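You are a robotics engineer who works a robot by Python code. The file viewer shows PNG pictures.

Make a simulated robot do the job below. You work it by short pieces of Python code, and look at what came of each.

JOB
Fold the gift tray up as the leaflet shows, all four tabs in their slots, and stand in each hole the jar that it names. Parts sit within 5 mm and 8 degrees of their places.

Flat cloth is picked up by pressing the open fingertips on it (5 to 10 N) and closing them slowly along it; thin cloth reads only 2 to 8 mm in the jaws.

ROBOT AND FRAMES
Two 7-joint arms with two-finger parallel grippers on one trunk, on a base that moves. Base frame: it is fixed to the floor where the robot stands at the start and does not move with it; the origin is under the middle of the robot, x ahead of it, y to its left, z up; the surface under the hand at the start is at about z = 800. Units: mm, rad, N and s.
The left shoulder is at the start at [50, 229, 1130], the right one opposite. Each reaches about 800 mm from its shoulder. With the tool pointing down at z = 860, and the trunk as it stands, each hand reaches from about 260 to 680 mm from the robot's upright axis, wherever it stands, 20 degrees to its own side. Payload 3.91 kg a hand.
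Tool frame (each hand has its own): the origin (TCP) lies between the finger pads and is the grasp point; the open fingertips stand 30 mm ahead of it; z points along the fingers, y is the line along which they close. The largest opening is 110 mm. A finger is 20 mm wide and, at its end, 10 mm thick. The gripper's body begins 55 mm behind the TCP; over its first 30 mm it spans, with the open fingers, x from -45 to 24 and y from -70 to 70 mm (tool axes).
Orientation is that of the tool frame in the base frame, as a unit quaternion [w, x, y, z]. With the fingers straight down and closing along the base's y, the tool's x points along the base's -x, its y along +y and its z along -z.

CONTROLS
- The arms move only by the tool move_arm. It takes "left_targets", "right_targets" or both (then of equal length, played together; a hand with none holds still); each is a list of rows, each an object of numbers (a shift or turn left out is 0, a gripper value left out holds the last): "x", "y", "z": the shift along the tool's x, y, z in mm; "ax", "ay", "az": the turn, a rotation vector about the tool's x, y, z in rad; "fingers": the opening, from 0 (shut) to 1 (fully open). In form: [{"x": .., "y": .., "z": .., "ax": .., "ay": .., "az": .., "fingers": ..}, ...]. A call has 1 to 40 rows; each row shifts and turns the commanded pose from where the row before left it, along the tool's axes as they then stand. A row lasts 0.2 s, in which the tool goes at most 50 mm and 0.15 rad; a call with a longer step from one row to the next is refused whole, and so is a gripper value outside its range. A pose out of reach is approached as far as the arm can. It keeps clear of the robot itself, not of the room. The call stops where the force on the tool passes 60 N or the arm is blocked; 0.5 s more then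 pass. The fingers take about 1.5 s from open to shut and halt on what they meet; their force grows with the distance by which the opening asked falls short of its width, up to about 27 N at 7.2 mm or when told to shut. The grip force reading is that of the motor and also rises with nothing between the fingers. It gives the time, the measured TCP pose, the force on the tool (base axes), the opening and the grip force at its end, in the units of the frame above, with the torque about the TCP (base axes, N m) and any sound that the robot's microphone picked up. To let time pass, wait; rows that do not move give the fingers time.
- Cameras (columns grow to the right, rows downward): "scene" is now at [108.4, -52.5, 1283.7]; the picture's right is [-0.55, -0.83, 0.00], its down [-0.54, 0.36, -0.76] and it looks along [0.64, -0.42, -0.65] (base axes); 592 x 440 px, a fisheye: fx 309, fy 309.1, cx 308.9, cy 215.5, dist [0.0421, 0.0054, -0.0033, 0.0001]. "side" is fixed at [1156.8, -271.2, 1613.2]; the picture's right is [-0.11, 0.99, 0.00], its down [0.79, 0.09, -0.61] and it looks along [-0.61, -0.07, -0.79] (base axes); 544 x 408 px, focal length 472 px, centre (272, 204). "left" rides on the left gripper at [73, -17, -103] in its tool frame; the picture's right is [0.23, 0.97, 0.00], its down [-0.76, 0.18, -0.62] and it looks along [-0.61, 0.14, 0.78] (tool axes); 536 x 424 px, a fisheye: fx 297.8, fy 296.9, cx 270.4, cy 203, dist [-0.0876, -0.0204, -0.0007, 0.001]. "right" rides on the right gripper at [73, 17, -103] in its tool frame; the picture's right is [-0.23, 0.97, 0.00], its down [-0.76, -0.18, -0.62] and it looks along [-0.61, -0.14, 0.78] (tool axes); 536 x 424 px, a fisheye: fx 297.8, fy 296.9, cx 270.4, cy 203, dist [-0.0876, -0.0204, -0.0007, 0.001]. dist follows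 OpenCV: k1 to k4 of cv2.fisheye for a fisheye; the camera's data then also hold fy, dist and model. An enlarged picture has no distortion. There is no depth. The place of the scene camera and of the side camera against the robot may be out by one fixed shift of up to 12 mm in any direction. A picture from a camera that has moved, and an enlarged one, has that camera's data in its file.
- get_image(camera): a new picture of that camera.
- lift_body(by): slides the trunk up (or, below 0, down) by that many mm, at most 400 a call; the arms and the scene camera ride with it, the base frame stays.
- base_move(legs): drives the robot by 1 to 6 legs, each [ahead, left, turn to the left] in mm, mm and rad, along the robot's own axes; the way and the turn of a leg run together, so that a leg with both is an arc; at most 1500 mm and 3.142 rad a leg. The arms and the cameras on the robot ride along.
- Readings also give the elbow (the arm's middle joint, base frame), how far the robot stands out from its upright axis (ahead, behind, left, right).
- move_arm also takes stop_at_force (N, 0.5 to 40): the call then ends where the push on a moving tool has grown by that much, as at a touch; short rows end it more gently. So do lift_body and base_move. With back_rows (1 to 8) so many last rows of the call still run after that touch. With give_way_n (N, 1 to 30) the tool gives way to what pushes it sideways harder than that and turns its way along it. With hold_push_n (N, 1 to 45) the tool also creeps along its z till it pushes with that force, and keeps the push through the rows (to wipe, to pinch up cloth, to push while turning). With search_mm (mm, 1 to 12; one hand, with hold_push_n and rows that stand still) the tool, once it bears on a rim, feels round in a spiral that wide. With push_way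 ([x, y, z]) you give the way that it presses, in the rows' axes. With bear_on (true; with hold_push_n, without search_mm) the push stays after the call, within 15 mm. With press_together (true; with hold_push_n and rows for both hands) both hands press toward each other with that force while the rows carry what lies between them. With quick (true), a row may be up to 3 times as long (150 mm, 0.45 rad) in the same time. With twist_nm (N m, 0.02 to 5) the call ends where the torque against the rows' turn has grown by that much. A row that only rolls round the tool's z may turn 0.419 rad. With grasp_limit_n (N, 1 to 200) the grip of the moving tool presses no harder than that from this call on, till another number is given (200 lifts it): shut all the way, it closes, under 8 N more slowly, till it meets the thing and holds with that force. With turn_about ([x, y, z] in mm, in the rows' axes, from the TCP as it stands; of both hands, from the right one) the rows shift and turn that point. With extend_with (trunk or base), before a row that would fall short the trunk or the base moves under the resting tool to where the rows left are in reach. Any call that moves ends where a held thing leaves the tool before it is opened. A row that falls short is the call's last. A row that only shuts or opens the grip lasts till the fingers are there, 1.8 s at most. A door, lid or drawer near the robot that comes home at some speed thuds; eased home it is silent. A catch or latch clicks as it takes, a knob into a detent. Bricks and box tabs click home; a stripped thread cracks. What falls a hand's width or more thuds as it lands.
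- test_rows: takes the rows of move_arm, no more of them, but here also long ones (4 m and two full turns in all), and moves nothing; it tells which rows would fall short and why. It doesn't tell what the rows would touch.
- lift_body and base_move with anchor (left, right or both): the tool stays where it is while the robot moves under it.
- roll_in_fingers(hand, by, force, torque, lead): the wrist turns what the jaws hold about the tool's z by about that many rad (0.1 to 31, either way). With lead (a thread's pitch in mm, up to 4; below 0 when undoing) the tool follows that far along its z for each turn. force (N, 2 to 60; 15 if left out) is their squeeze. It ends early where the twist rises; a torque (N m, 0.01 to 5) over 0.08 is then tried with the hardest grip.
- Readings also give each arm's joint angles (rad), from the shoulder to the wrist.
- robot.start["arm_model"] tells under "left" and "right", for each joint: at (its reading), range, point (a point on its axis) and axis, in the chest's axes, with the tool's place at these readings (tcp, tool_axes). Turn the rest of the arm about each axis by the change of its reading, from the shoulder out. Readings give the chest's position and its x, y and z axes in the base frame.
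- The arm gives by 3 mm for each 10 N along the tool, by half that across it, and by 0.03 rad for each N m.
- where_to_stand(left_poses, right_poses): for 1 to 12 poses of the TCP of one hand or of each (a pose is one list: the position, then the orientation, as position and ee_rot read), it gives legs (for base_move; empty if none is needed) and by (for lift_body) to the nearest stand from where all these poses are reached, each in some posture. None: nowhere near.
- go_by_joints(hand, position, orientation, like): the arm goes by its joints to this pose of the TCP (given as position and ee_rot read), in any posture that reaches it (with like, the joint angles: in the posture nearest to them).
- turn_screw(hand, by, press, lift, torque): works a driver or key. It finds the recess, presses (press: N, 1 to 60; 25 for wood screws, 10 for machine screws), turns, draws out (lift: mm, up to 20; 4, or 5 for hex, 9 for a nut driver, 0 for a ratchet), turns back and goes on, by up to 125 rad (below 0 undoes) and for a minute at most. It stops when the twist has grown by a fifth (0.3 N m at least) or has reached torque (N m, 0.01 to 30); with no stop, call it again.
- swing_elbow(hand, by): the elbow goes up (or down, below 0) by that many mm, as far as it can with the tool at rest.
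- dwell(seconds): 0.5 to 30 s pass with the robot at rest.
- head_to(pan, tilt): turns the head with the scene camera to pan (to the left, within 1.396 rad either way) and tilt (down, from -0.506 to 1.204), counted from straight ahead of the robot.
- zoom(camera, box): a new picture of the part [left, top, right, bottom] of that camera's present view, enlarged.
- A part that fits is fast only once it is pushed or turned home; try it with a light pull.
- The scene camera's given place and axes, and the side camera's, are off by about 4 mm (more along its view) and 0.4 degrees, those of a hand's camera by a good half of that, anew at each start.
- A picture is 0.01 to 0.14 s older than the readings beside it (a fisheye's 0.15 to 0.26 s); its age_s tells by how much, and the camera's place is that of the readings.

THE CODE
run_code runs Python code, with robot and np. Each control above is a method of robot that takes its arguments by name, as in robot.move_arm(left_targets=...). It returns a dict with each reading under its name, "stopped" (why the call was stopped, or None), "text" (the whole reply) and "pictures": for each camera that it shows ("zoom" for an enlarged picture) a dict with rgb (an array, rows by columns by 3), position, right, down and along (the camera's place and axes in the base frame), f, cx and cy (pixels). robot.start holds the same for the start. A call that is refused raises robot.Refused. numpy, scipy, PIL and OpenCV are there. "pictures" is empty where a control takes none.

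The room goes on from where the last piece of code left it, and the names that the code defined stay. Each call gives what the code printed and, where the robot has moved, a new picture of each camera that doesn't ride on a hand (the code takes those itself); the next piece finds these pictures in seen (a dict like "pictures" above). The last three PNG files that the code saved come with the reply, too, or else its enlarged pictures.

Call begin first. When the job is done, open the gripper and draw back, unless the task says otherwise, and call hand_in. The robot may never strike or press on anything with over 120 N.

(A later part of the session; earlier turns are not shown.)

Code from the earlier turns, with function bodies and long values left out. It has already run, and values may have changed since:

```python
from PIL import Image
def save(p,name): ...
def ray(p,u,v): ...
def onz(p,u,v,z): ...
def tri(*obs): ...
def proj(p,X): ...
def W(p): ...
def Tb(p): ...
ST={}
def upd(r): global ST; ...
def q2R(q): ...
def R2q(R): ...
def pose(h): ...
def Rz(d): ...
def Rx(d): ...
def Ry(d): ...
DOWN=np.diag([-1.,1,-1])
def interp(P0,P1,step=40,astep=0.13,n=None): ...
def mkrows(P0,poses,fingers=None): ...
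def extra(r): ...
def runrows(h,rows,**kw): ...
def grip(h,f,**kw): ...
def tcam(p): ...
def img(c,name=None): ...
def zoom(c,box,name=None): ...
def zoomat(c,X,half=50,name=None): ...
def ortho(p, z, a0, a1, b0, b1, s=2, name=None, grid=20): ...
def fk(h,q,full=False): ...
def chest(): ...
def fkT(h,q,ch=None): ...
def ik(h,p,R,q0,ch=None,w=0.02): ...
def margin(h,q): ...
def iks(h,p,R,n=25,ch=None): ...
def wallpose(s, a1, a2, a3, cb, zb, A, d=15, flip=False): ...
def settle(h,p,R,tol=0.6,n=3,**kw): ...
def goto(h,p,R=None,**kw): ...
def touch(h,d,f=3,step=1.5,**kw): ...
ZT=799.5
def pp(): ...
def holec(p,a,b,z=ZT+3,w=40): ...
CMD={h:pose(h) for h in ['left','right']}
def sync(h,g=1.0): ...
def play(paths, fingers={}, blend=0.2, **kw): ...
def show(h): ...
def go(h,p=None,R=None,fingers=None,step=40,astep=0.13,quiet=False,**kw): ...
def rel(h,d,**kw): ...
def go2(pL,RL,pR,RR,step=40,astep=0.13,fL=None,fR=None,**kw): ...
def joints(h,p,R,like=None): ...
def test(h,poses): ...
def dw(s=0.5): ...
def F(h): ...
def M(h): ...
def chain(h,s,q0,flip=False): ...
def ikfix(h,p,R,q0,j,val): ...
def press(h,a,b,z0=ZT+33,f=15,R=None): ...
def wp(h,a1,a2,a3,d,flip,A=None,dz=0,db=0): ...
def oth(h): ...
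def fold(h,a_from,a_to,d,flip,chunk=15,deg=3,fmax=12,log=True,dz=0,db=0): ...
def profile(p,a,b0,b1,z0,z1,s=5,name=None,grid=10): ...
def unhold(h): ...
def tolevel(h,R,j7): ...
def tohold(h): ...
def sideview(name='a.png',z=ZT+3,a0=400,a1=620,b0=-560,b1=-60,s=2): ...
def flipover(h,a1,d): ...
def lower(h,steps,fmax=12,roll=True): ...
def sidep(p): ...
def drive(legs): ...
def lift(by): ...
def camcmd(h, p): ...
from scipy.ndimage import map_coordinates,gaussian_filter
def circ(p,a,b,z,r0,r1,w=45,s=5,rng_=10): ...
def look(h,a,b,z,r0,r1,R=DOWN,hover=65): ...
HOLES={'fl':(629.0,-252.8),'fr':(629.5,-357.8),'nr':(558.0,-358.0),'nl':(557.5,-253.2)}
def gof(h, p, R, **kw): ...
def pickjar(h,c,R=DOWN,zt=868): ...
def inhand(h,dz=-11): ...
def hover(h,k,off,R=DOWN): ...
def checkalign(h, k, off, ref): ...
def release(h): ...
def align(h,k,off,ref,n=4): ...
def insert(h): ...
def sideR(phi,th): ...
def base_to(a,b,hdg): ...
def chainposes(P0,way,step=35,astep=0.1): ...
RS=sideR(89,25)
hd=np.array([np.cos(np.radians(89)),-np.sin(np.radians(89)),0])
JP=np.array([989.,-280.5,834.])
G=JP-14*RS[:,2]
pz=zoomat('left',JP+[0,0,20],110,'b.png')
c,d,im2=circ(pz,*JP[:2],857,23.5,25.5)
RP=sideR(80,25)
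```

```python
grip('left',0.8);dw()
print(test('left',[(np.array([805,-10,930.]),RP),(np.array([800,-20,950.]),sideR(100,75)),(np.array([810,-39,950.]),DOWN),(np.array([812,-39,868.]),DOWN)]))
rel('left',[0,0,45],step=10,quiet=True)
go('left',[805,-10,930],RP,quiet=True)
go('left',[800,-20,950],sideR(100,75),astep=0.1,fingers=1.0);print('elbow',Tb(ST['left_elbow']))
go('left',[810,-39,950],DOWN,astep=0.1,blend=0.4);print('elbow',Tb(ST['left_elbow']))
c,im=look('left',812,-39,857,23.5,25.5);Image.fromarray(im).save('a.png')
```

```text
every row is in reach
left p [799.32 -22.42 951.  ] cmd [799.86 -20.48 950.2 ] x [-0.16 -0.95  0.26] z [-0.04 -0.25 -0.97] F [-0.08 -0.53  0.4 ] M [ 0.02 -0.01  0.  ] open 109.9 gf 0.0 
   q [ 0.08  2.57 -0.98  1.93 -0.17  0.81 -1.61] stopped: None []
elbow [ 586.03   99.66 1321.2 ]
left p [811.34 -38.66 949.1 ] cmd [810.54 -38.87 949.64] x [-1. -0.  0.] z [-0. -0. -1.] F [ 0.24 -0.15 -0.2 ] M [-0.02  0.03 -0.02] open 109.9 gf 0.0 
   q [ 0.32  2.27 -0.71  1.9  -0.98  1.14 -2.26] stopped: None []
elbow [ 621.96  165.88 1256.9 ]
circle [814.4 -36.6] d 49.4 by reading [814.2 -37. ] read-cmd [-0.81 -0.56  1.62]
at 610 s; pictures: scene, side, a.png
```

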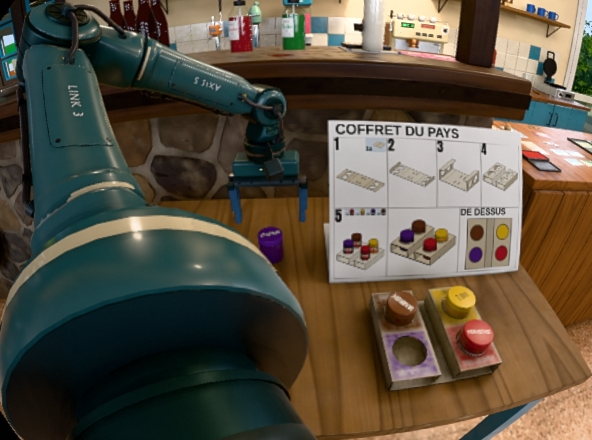

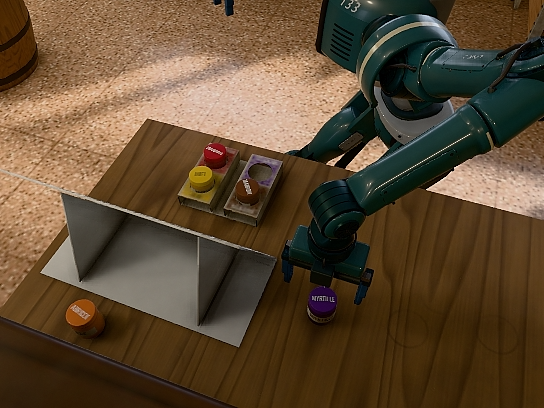

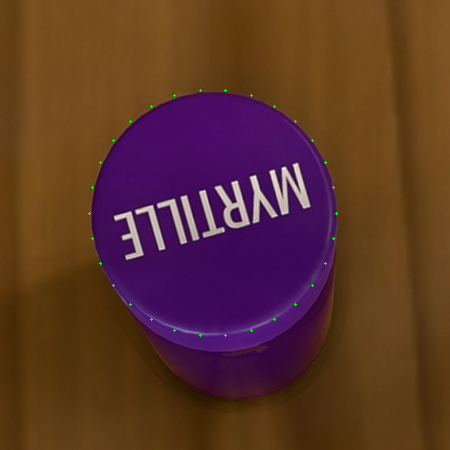

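```python
if pickjar('left',c+[0.3,0]):
    off,im=inhand('left');Image.fromarray(im).save('a.png')
    r=go('left',[700,-60,965],DOWN,step=25);print('elbow',Tb(ST['left_elbow']))
```

```text
left p [815.47 -35.72 868.  ] cmd [815.01 -36.25 868.  ] x [-1.   -0.01  0.  ] z [-0. -0. -1.] F [ 0.46  0.21 -0.6 ] M [0. 0. 0.] open 68.8 gf 0.0 
   q [ 0.24  2.13 -0.8   1.92 -1.13  0.96 -2.19] stopped: None []
left p [815.25 -35.67 868.  ] cmd [815.01 -36.25 868.  ] x [-1.  0. -0.] z [ 0. -0. -1.] F [-0.49 -0.53 -0.1 ] M [-0.02 -0.    0.03] open 49.3 gf 17.9 
   q [ 0.24  2.14 -0.81  1.92 -1.14  0.95 -2.19] stopped: None []
left p [813.58 -35.56 962.1 ] cmd [814.68 -35.91 963.12] x [-1.  0. -0.] z [ 0. -0. -1.] F [-0.29  0.34 -2.2 ] M [-0.02 -0.05  0.  ] open 49.3 gf 18.1 
   q [ 0.35  2.28 -0.71  1.89 -0.98  1.17 -2.28] stopped: None []
lid - tcp [1.2 0.6] d 49.8
left p [700.67 -62.15 966.4 ] cmd [700.13 -60.43 965.28] x [-1.  0.  0.] z [ 0.  0. -1.] F [ 0.39  0.09 -2.  ] M [ 0.   -0.02  0.  ] open 49.3 gf 17.5 
   q [ 0.56  2.31 -0.65  2.29 -1.06  1.22 -1.9 ] stopped: None []
elbow [ 589.89  198.8  1250.5 ]
at 620 s; pictures: scene, side, a.png
```

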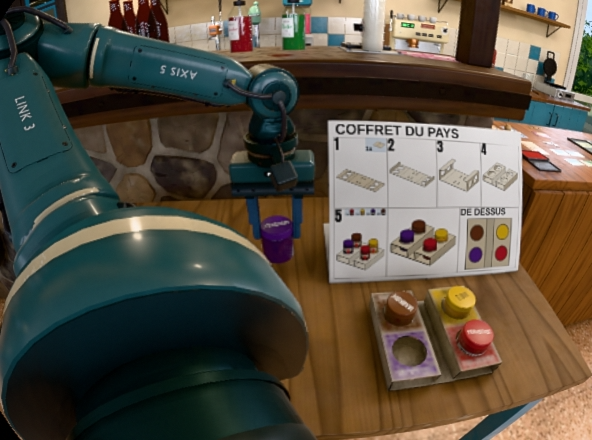

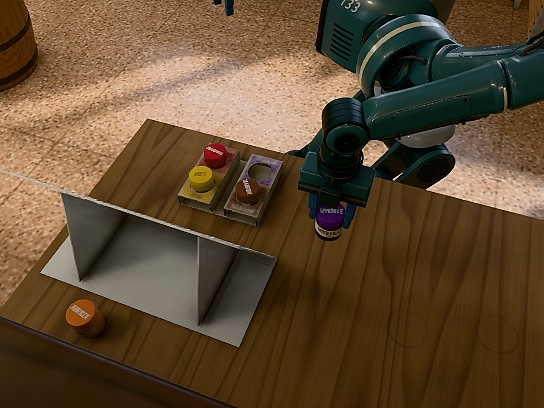

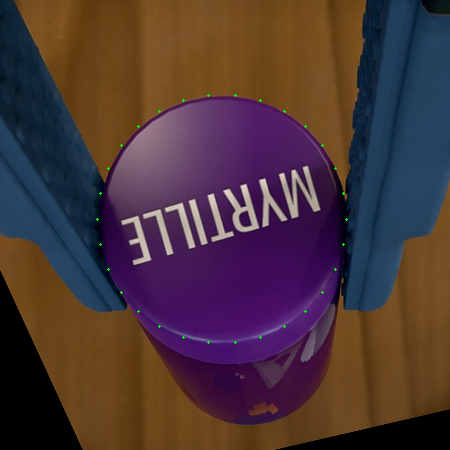

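```python
print(test('left',[(np.array([620,-170,965.]),DOWN),(np.array([556,-254,965.]),DOWN),(np.array([556,-254,866.]),DOWN)]))
```

```text
every row is in reach
at 620 s; pictures: scene, side
```

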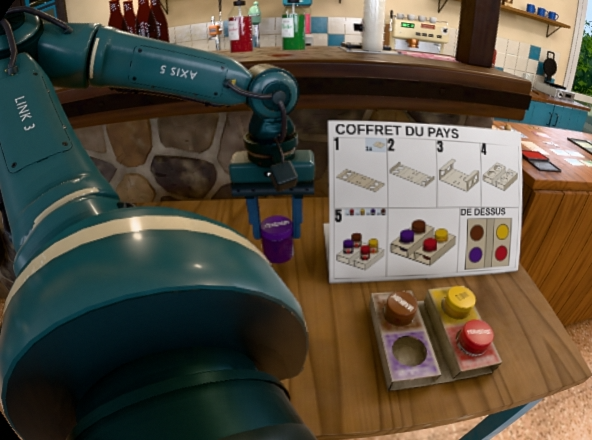

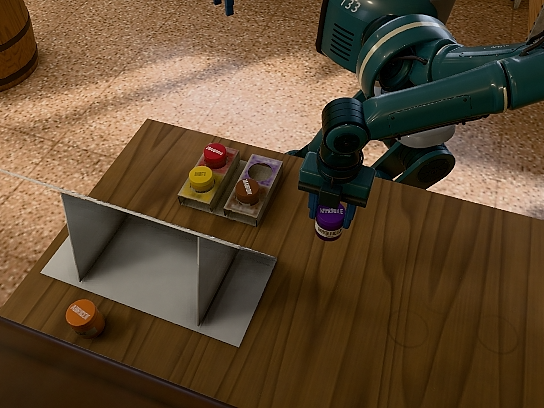

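```python
go('left',[620,-170,965],DOWN,step=25);print('elbow',Tb(ST['left_elbow']))
go('left',[610,-254,950],DOWN,step=20,blend=0.3);dw(0.7);print('elbow',Tb(ST['left_elbow']))
pz=zoomat('left',[550,-254,ZT+35],90)
c,d,im=circ(pz,*HOLES['nl'],ZT+35,26,27.5,w=60,rng_=6);print(c,d);HOLES['nl']=tuple(c)
im1=ortho(pz,ZT+35,c[0]-60,c[0]+30,c[1]-50,c[1]+50,6,grid=10)
hover('left','nl',off)
def alignview(name='a.png'):
    pz=zoomat('left',[540,-254,ZT+35],100);j=pose('left')[0][:2]+off
    im2=ortho(pz,ZT+35,j[0]-60,j[0]+30,j[1]-50,j[1]+50,6,grid=10)
    def edges(im):
        g=im.astype(float).sum(2)
        row=g[390:430].mean(0);dr=np.diff(gaussian_filter(row,1.5));l=np.argmax(dr[40:130])+40
        col=g[:,200:400].mean(1);dc=np.diff(gaussian_filter(col,1.5));n=np.argmin(dc[420:500])+420
        return np.array([-n/6,-l/6])
    e=edges(im2)-edges(im1);print('edges',edges(im1),edges(im2),'hole - jar',e)
    Image.fromarray(np.hstack([im1,im2])).save(name);return e
e=alignview()
zoomat('scene',[*HOLES['nl'],840],30,'b.png');zoomat('side',[*HOLES['nl'],840],30,'c.png');
```

```text
left p [ 618.48 -172.59  964.5 ] cmd [ 619.7  -170.52  964.9 ] x [-1.  0.  0.] z [ 0.  0. -1.] F [ 0.88  1.03 -3.3 ] M [-0.03 -0.01 -0.01] open 49.3 gf 17.9 
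   q [-0.01  2.27  0.07  2.37 -1.01  1.13 -1.4 ] stopped: None []
elbow [ 646.94  103.38 1272.  ]
left p [ 611.36 -257.29  948.  ] cmd [ 610.41 -254.99  949.4 ] x [-1.  0.  0.] z [-0.  0. -1.] F [ 0.51  0.02 -1.3 ] M [-0.01 -0.    0.01] open 49.3 gf 18.0 
   q [-0.48  2.34  0.49  2.17 -1.05  1.11 -1.25] stopped: None []
elbow [ 679.18    5.92 1261.5 ]
[ 554.7 -254. ] 53.6
left p [ 553.03 -253.81  911.5 ] cmd [ 553.35 -254.3   911.06] x [-1.   -0.01 -0.  ] z [ 0.  0. -1.] F [-0.92  0.4  -2.  ] M [-0.    0.02  0.01] open 49.3 gf 17.6 
   q [-0.66  2.38  0.64  2.31 -1.2   1.04 -0.95] stopped: None []
edges [-75.5  -13.33] [-78.5 -14.5] hole - jar [-3.   -1.17]
at 627 s; pictures: scene, side, a.png, b.png, c.png
```

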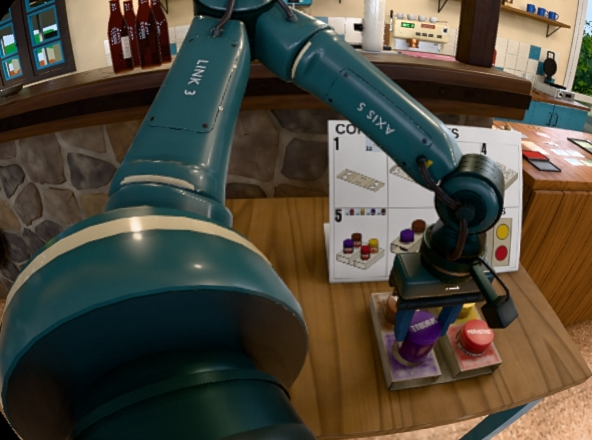

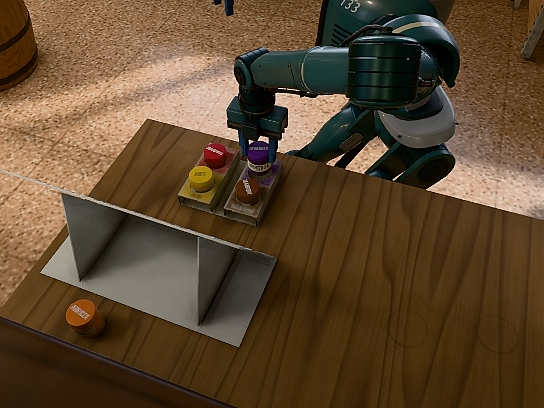

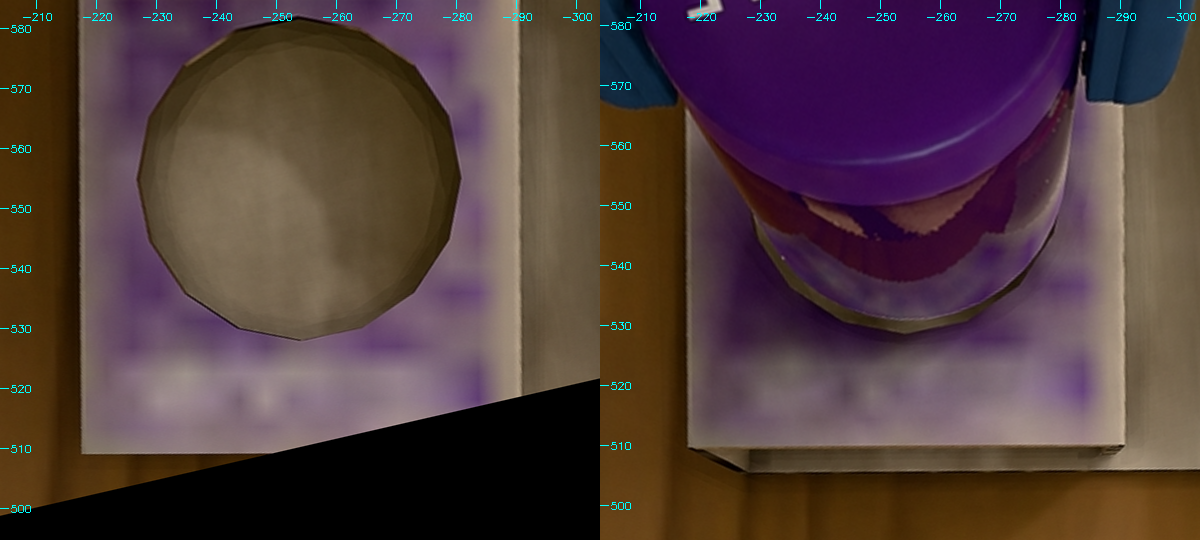

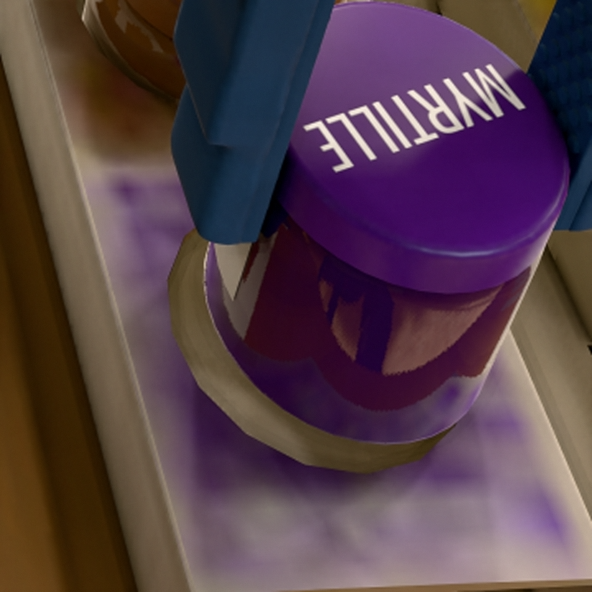

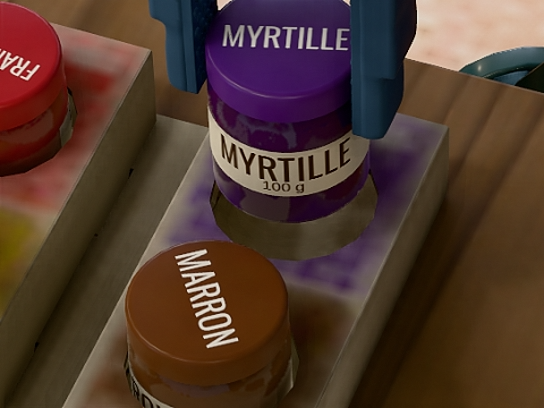

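```python
rel('left',[0.6,-0.6,-1.5],blend=0,quiet=True);dw(0.7)
ok=insert('left')
zoomat('scene',[*HOLES['nl'],840],30,'b.png');zoomat('side',[*HOLES['nl'],840],30,'c.png');print(ok)
```

```text
left p [ 553.9  -254.42  901.9 ] cmd [ 553.9  -254.42  901.9 ] x [-1.   -0.01 -0.  ] z [ 0.  0. -1.] F [ 0.1   0.02 -2.3 ] M [0.02 0.01 0.01] open 49.3 gf 17.8 
   q [-0.68  2.39  0.63  2.31 -1.23  1.02 -0.94] stopped: stopped in row 7 (left hand): the force on the tool changed by as much as was asked; the commanded pose now lies on the row's line, as far along as the tool got []
left p [ 553.9  -254.42  901.9 ] cmd [ 553.9  -254.42  901.9 ] x [-1.   -0.01 -0.  ] z [ 0.  0. -1.] F [ 0.58 -0.27 -1.7 ] M [-0.06 -0.01  0.01] open 49.3 gf 17.3 
   q [-0.68  2.39  0.63  2.31 -1.23  1.02 -0.94] stopped: None []
False
at 631 s; pictures: scene, side, b.png, c.png
```

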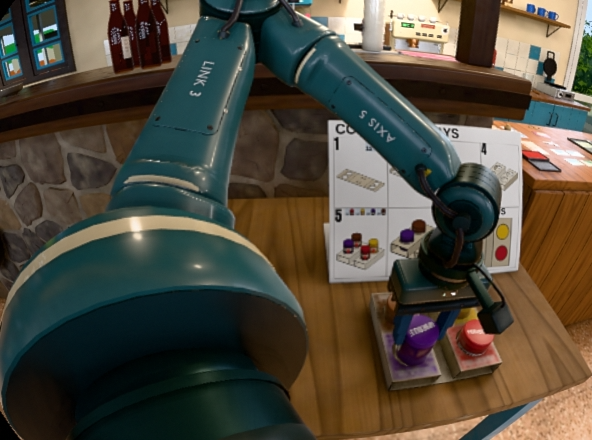

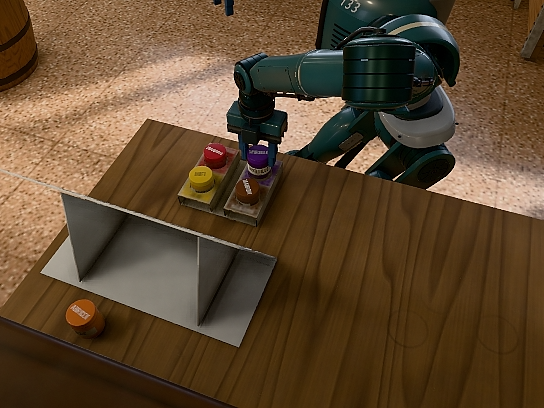

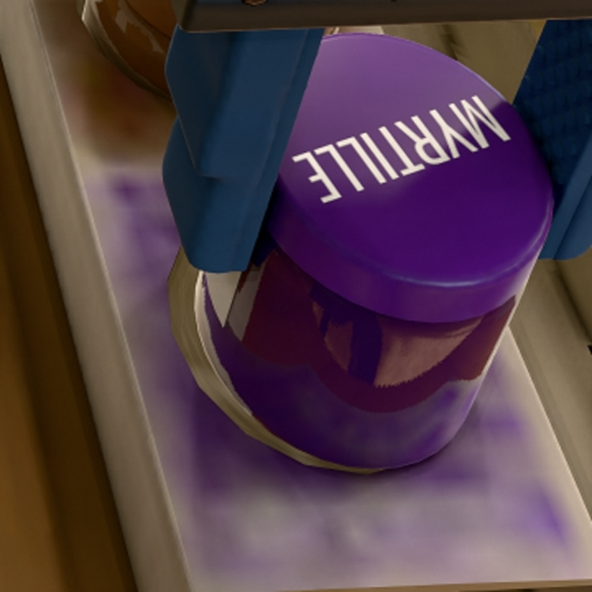

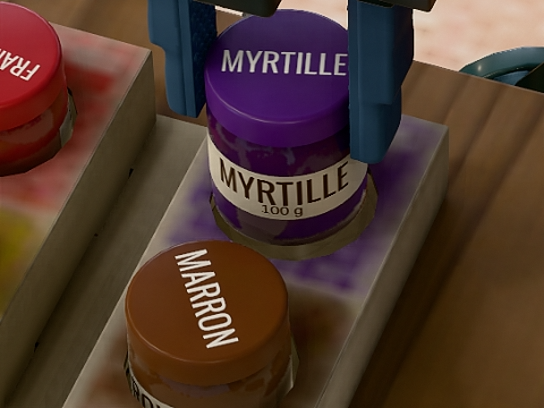

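```python
rel('left',[0.7,1.1,1.0],blend=0,quiet=True);dw(0.7)
zoomat('scene',[*HOLES['nl'],840],30,'a.png')
ok=insert('left')
zoomat('scene',[*HOLES['nl'],840],30,'b.png');zoomat('side',[*HOLES['nl'],840],30,'c.png');print(ok)
```

```text
left p [ 554.17 -254.26  899.5 ] cmd [ 554.17 -254.26  899.5 ] x [-1.   -0.01 -0.  ] z [ 0.  0. -1.] F [ 0.41 -0.42 -1.4 ] M [ 0.05  0.02 -0.03] open 49.3 gf 17.0 
   q [-0.7   2.37  0.65  2.31 -1.25  1.04 -0.93] stopped: stopped in row 3 (left hand): the force on the tool changed by as much as was asked; the commanded pose now lies on the row's line, as far along as the tool got []
left p [ 554.22 -254.04  899.3 ] cmd [ 554.17 -254.26  899.5 ] x [-1.   -0.01 -0.  ] z [ 0.  0. -1.] F [ 0.81  0.91 -1.5 ] M [0.02 0.   0.  ] open 49.3 gf 17.7 
   q [-0.7   2.37  0.65  2.31 -1.25  1.04 -0.93] stopped: None []
False
at 634 s; pictures: scene, side, a.png, b.png, c.png
```

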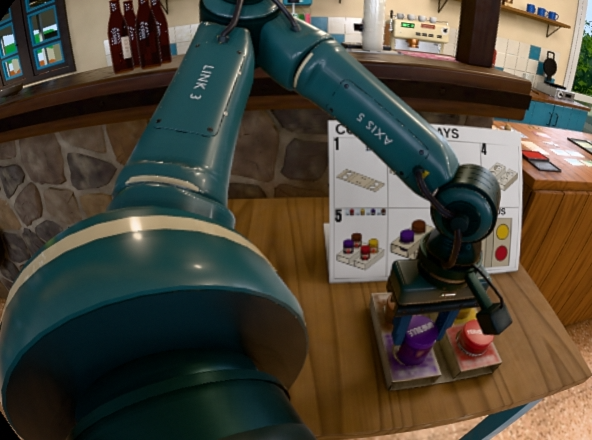

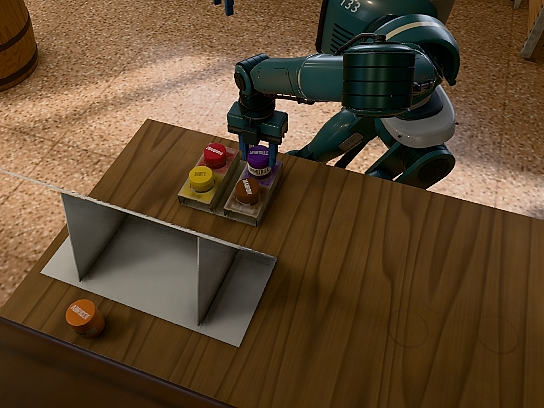

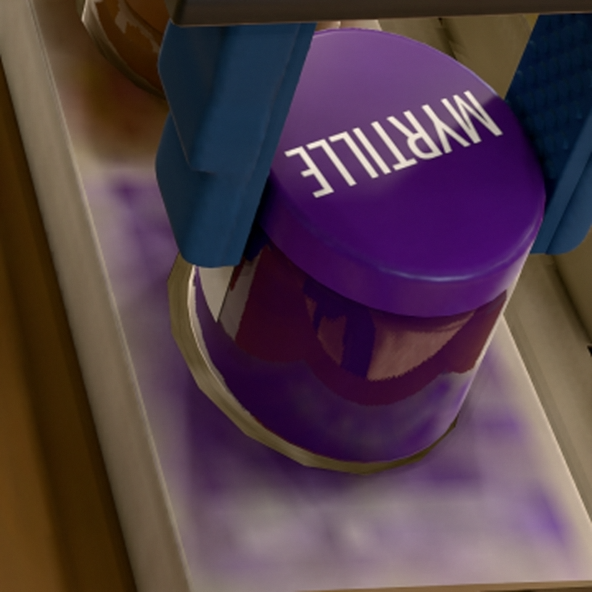

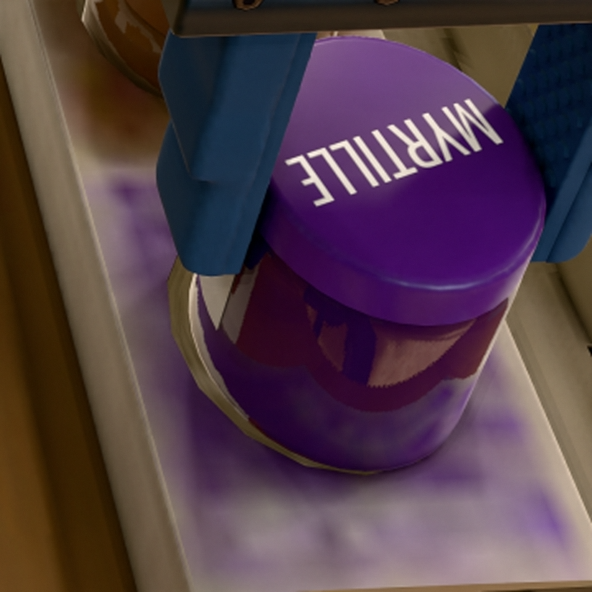

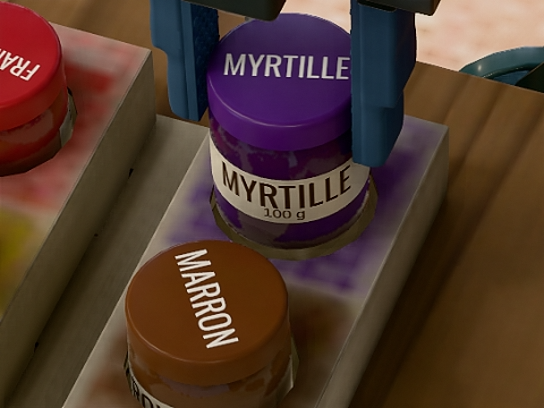

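```python
rel('left',[0.6,1.0,0],blend=0,quiet=True);dw(0.7);show('left')
pz=zoomat('left',[545,-254,ZT+35],80);ortho(pz,ZT+35,500,590,-300,-210,7,'a.png',grid=10)
ok=insert('left')
zoomat('scene',[*HOLES['nl'],840],30,'b.png');zoomat('side',[*HOLES['nl'],840],30,'c.png');print(ok)
```

```text
left p [ 554.35 -253.29  900.4 ] cmd [ 554.77 -253.26  899.5 ] x [-1.   -0.01 -0.  ] z [ 0.  0. -1.] F [ 0.1   0.44 -2.  ] M [ 0.02 -0.01 -0.01] open 49.3 gf 17.4 
   q [-0.7   2.36  0.65  2.31 -1.25  1.04 -0.93] stopped: None []
left p [ 555.45 -251.89  871.1 ] cmd [ 555.45 -251.89  871.1 ] x [-1.   -0.01 -0.  ] z [ 0.  0. -1.] F [ 0.48 -0.71 -2.9 ] M [ 0.01  0.   -0.01] open 49.3 gf 17.9 
   q [-0.77  2.39  0.6   2.31 -1.34  0.96 -0.88] stopped: stopped in row 16 (left hand): the force on the tool changed by as much as was asked; the commanded pose now lies on the row's line, as far along as the tool got []
left p [ 555.47 -251.99  871.1 ] cmd [ 555.45 -251.89  871.1 ] x [-1.   -0.01 -0.  ] z [ 0.  0. -1.] F [-0.   -0.41 -1.9 ] M [ 0.01 -0.01  0.02] open 49.3 gf 17.7 
   q [-0.77  2.39  0.6   2.31 -1.34  0.96 -0.88] stopped: None []
True
at 639 s; pictures: scene, side, a.png, b.png, c.png
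```

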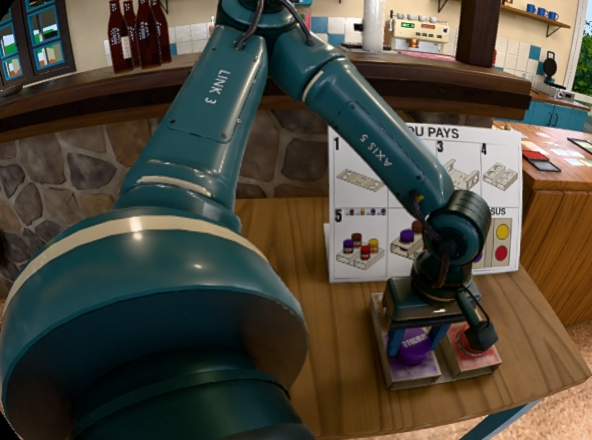

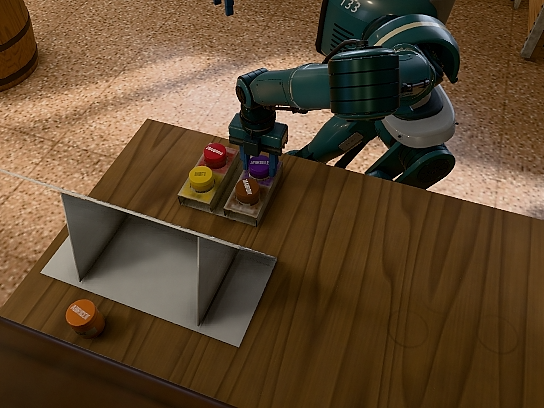

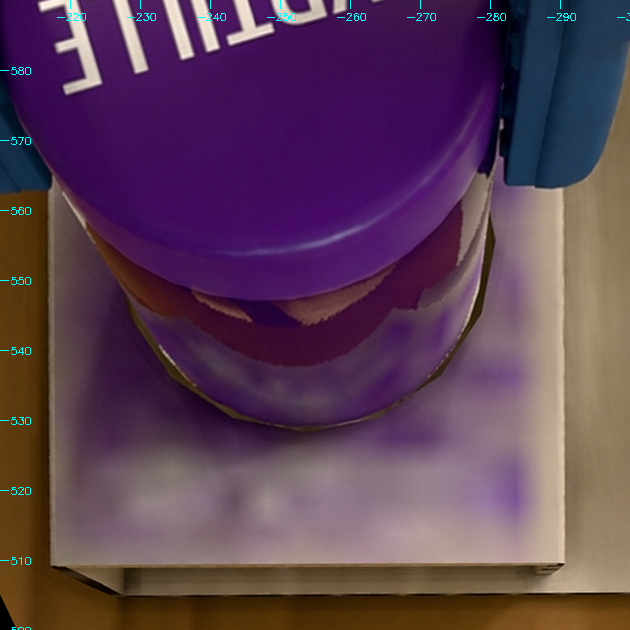

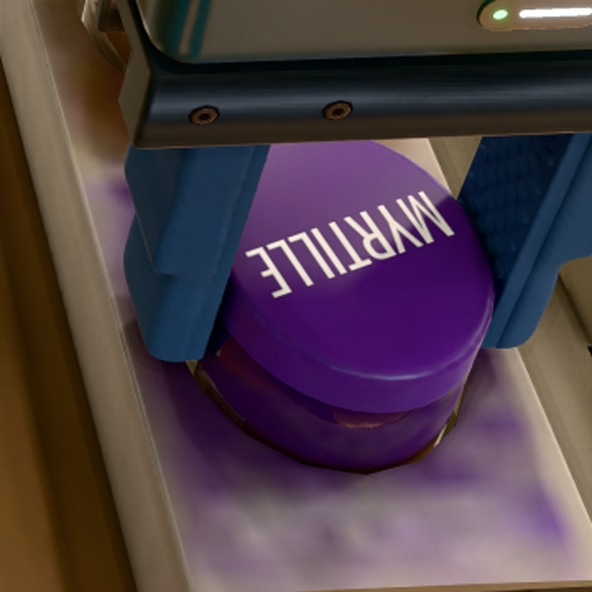

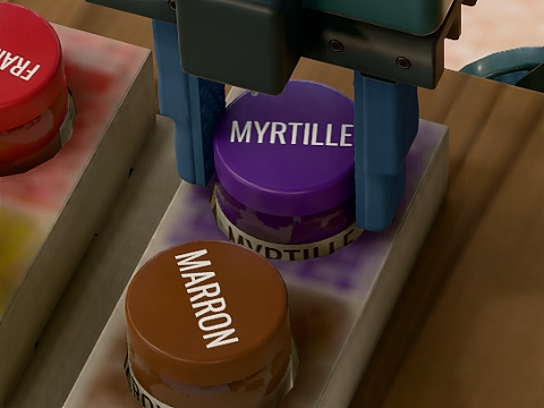

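```python
release('left')
grip('left',1.0)
go('left',[575,-305,965],DOWN,step=20,blend=0.3);dw(1)
pz=zoomat('left',[590,-305,850],135)
ortho(pz,ZT+35,495,690,-405,-205,4,'a.png',grid=10)
for k,v in HOLES.items():
    c,d,im=circ(pz,*v,860,23.5,25.5,rng_=6);print(k,'lid',c,'d',d,'vs hole',c-np.array(v))
go('left',[470,-305,900],DOWN,step=15,blend=0.3);dw(1)
pz=zoomat('left',[510,-305,818],110,'b.png')
profile(pz,509.5,-405,-205,785,870,5,'c.png');
```

```text
left p [ 553.57 -253.06  962.1 ] cmd [ 554.7  -252.36  962.7 ] x [-1.   -0.01 -0.  ] z [ 0. -0. -1.] F [-0.19 -0.05 -0.5 ] M [-0.02  0.01 -0.01] open 68.6 gf 0.0 
   q [-0.55  2.33  0.72  2.27 -1.06  1.19 -1.02] stopped: None []
left p [ 573.46 -307.22  963.7 ] cmd [ 574.54 -305.66  964.61] x [-1.  0.  0.] z [-0.  0. -1.] F [0.16 1.07 0.6 ] M [0.05 0.01 0.  ] open 109.8 gf 0.1 
   q [-0.71  2.41  0.82  2.06 -1.06  1.24 -1.11] stopped: None []
fl lid [ 626.6 -253.6] d 49.4 vs hole [-2.   0.2]
fr lid [ 627.7 -359.8] d 49.0 vs hole [-1.4 -1. ]
nr lid [ 554.4 -360.4] d 48.2 vs hole [-3.2 -1.4]
nl lid [ 554.3 -252.8] d 49.4 vs hole [-0.4  1.2]
left p [ 471.46 -305.58  900.  ] cmd [ 470.44 -305.17  900.  ] x [-1.  0. -0.] z [ 0.  0. -1.] F [-0.14  0.17 -0.3 ] M [ 0.01 -0.02  0.  ] open 109.8 gf 0.0 
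   q [-1.04  2.57  1.08  2.2  -1.3   1.18 -0.64] stopped: None []
at 649 s; pictures: scene, side, a.png, b.png, c.png
```

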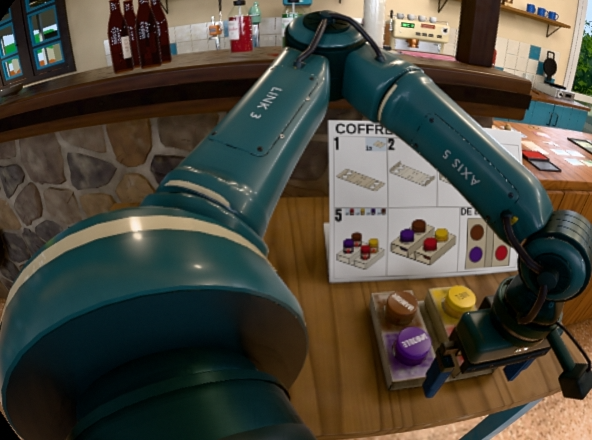

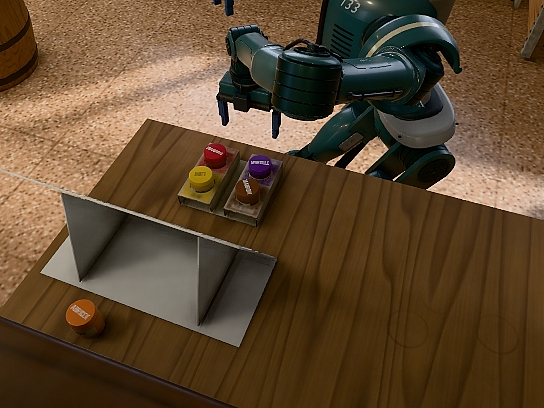

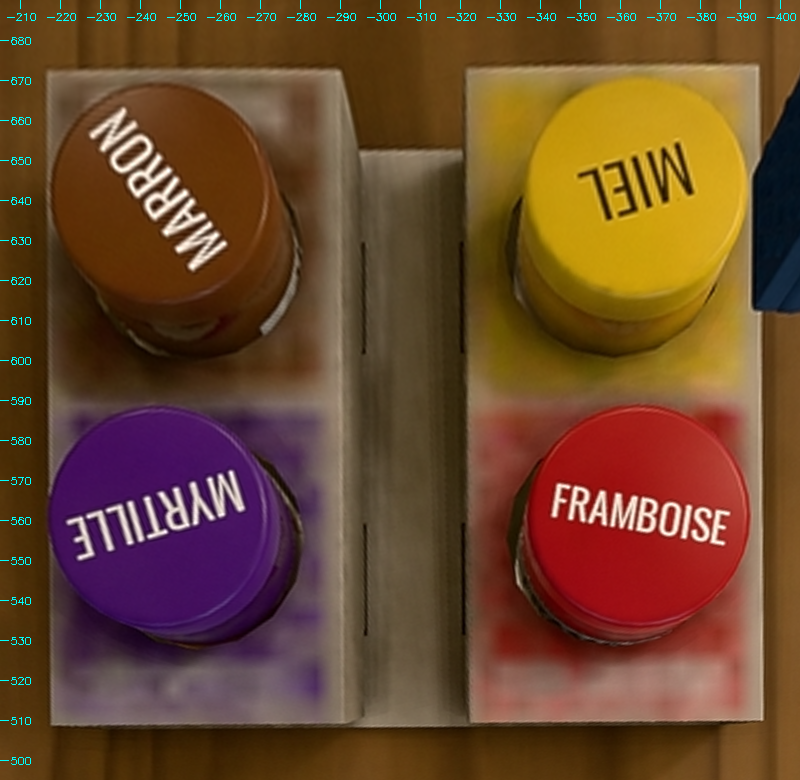

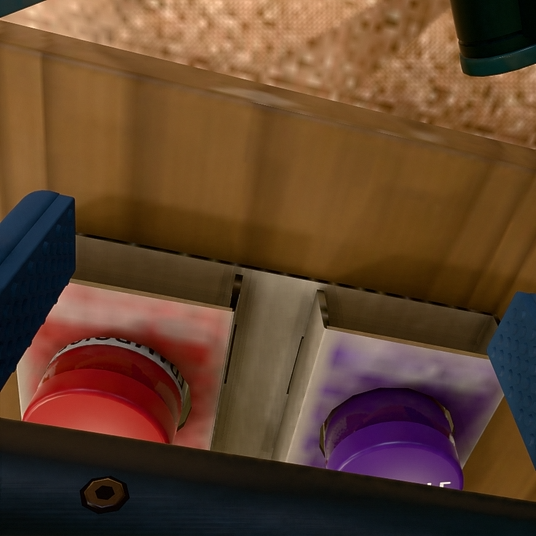

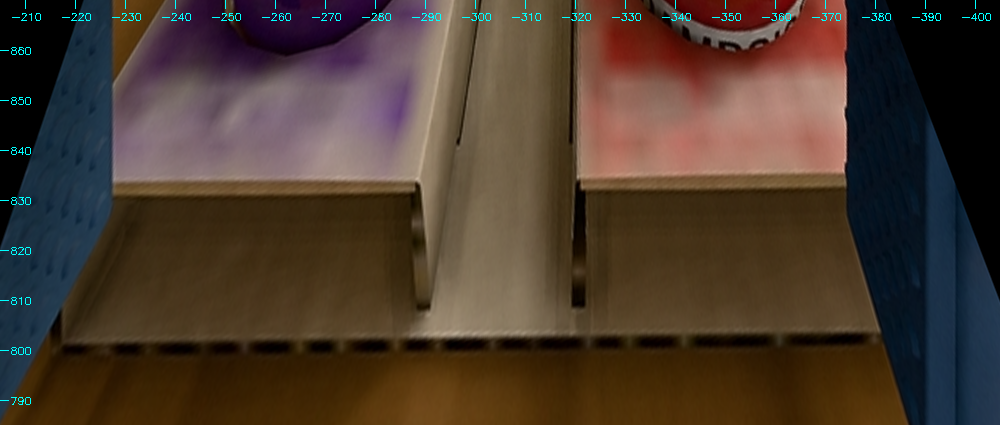

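```python
go('left',[490,-280,1020],DOWN,step=20,quiet=True)
grip('right',1.0)
base_to(60,-73,-60)
upd(robot.head_to(pan=0.7,tilt=0.7));dw(3)
show('left');show('right')
zoomat('scene',[590,-305,830],50,'a.png');zoomat('side',[590,-305,830],55,'b.png')
S3=img('side');S0=robot.start['pictures']['side']
Image.fromarray(np.hstack([S0['rgb'],S3['rgb']])).save('c.png')
```

```text
robot [ 57.91 -71.15   0.  ] -59.78130199723228 None [] [392.0, 295.0, 488.0, 584.0]
left p [ 337.3  -283.49 1021.1 ] cmd [ 337.3  -283.49 1021.1 ] x [-1.  0.  0.] z [-0.  0. -1.] F [0.72 1.72 0.4 ] M [-0.    0.01  0.02] open 109.8 gf 0.0 
   q [-0.81  2.41  1.25  2.17 -0.99  1.46 -0.79] stopped: None []
right p [ -27.44 -519.25  959.9 ] cmd [ -27.34 -519.23  959.9 ] x [-0.8  0.6  0. ] z [-0.  0. -1.] F [ 0.49  0.12 -0.4 ] M [-0.03  0.02 -0.02] open 109.7 gf 0.1 
   q [ 1.87  1.29 -1.61  2.2   1.78 -1.72  0.53] stopped: None []
at 658 s; pictures: scene, side, a.png, b.png, c.png
```

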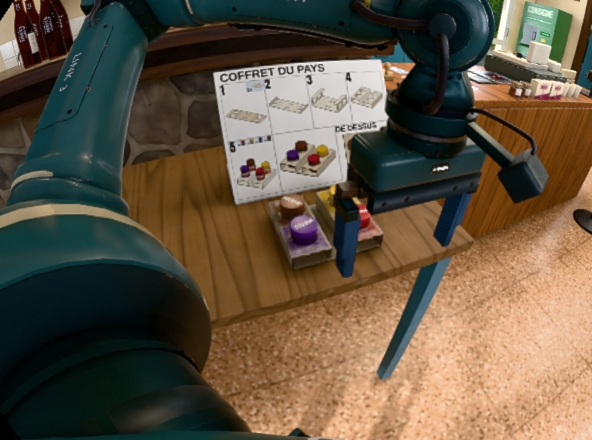

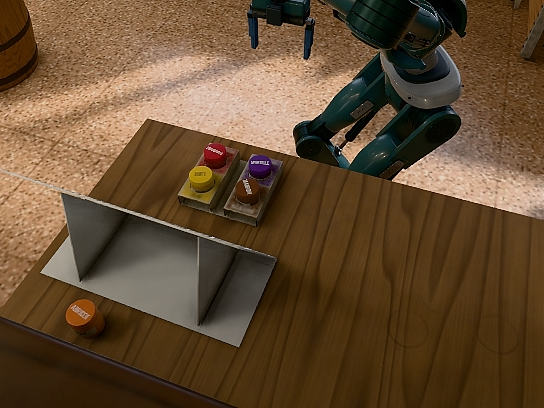

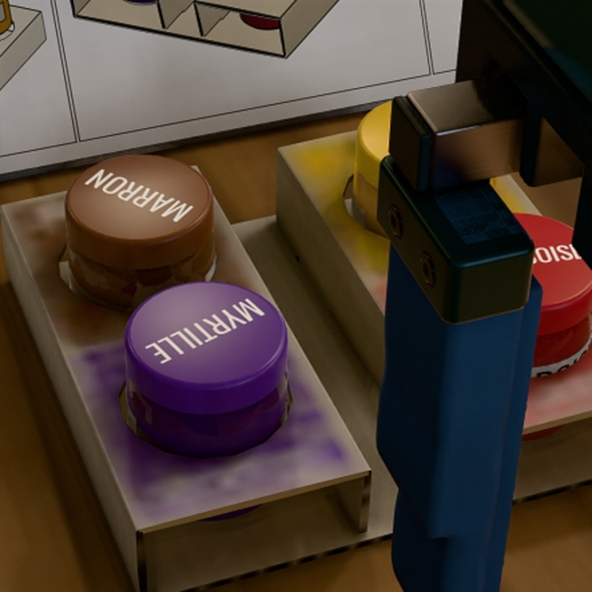

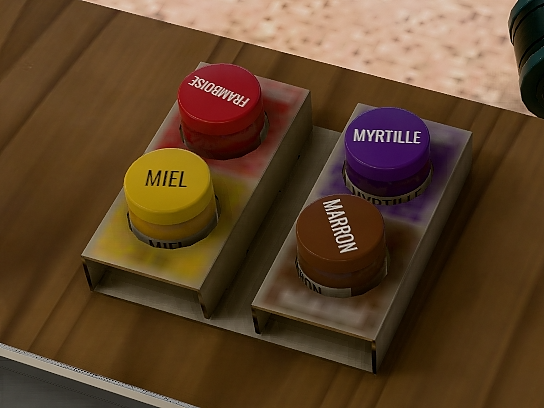

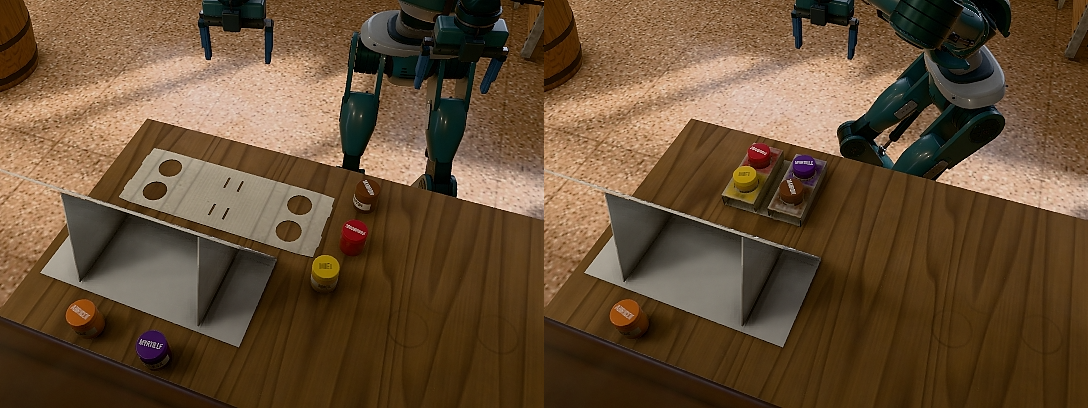

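Request:
hand_in()

```text
Handed in.
```

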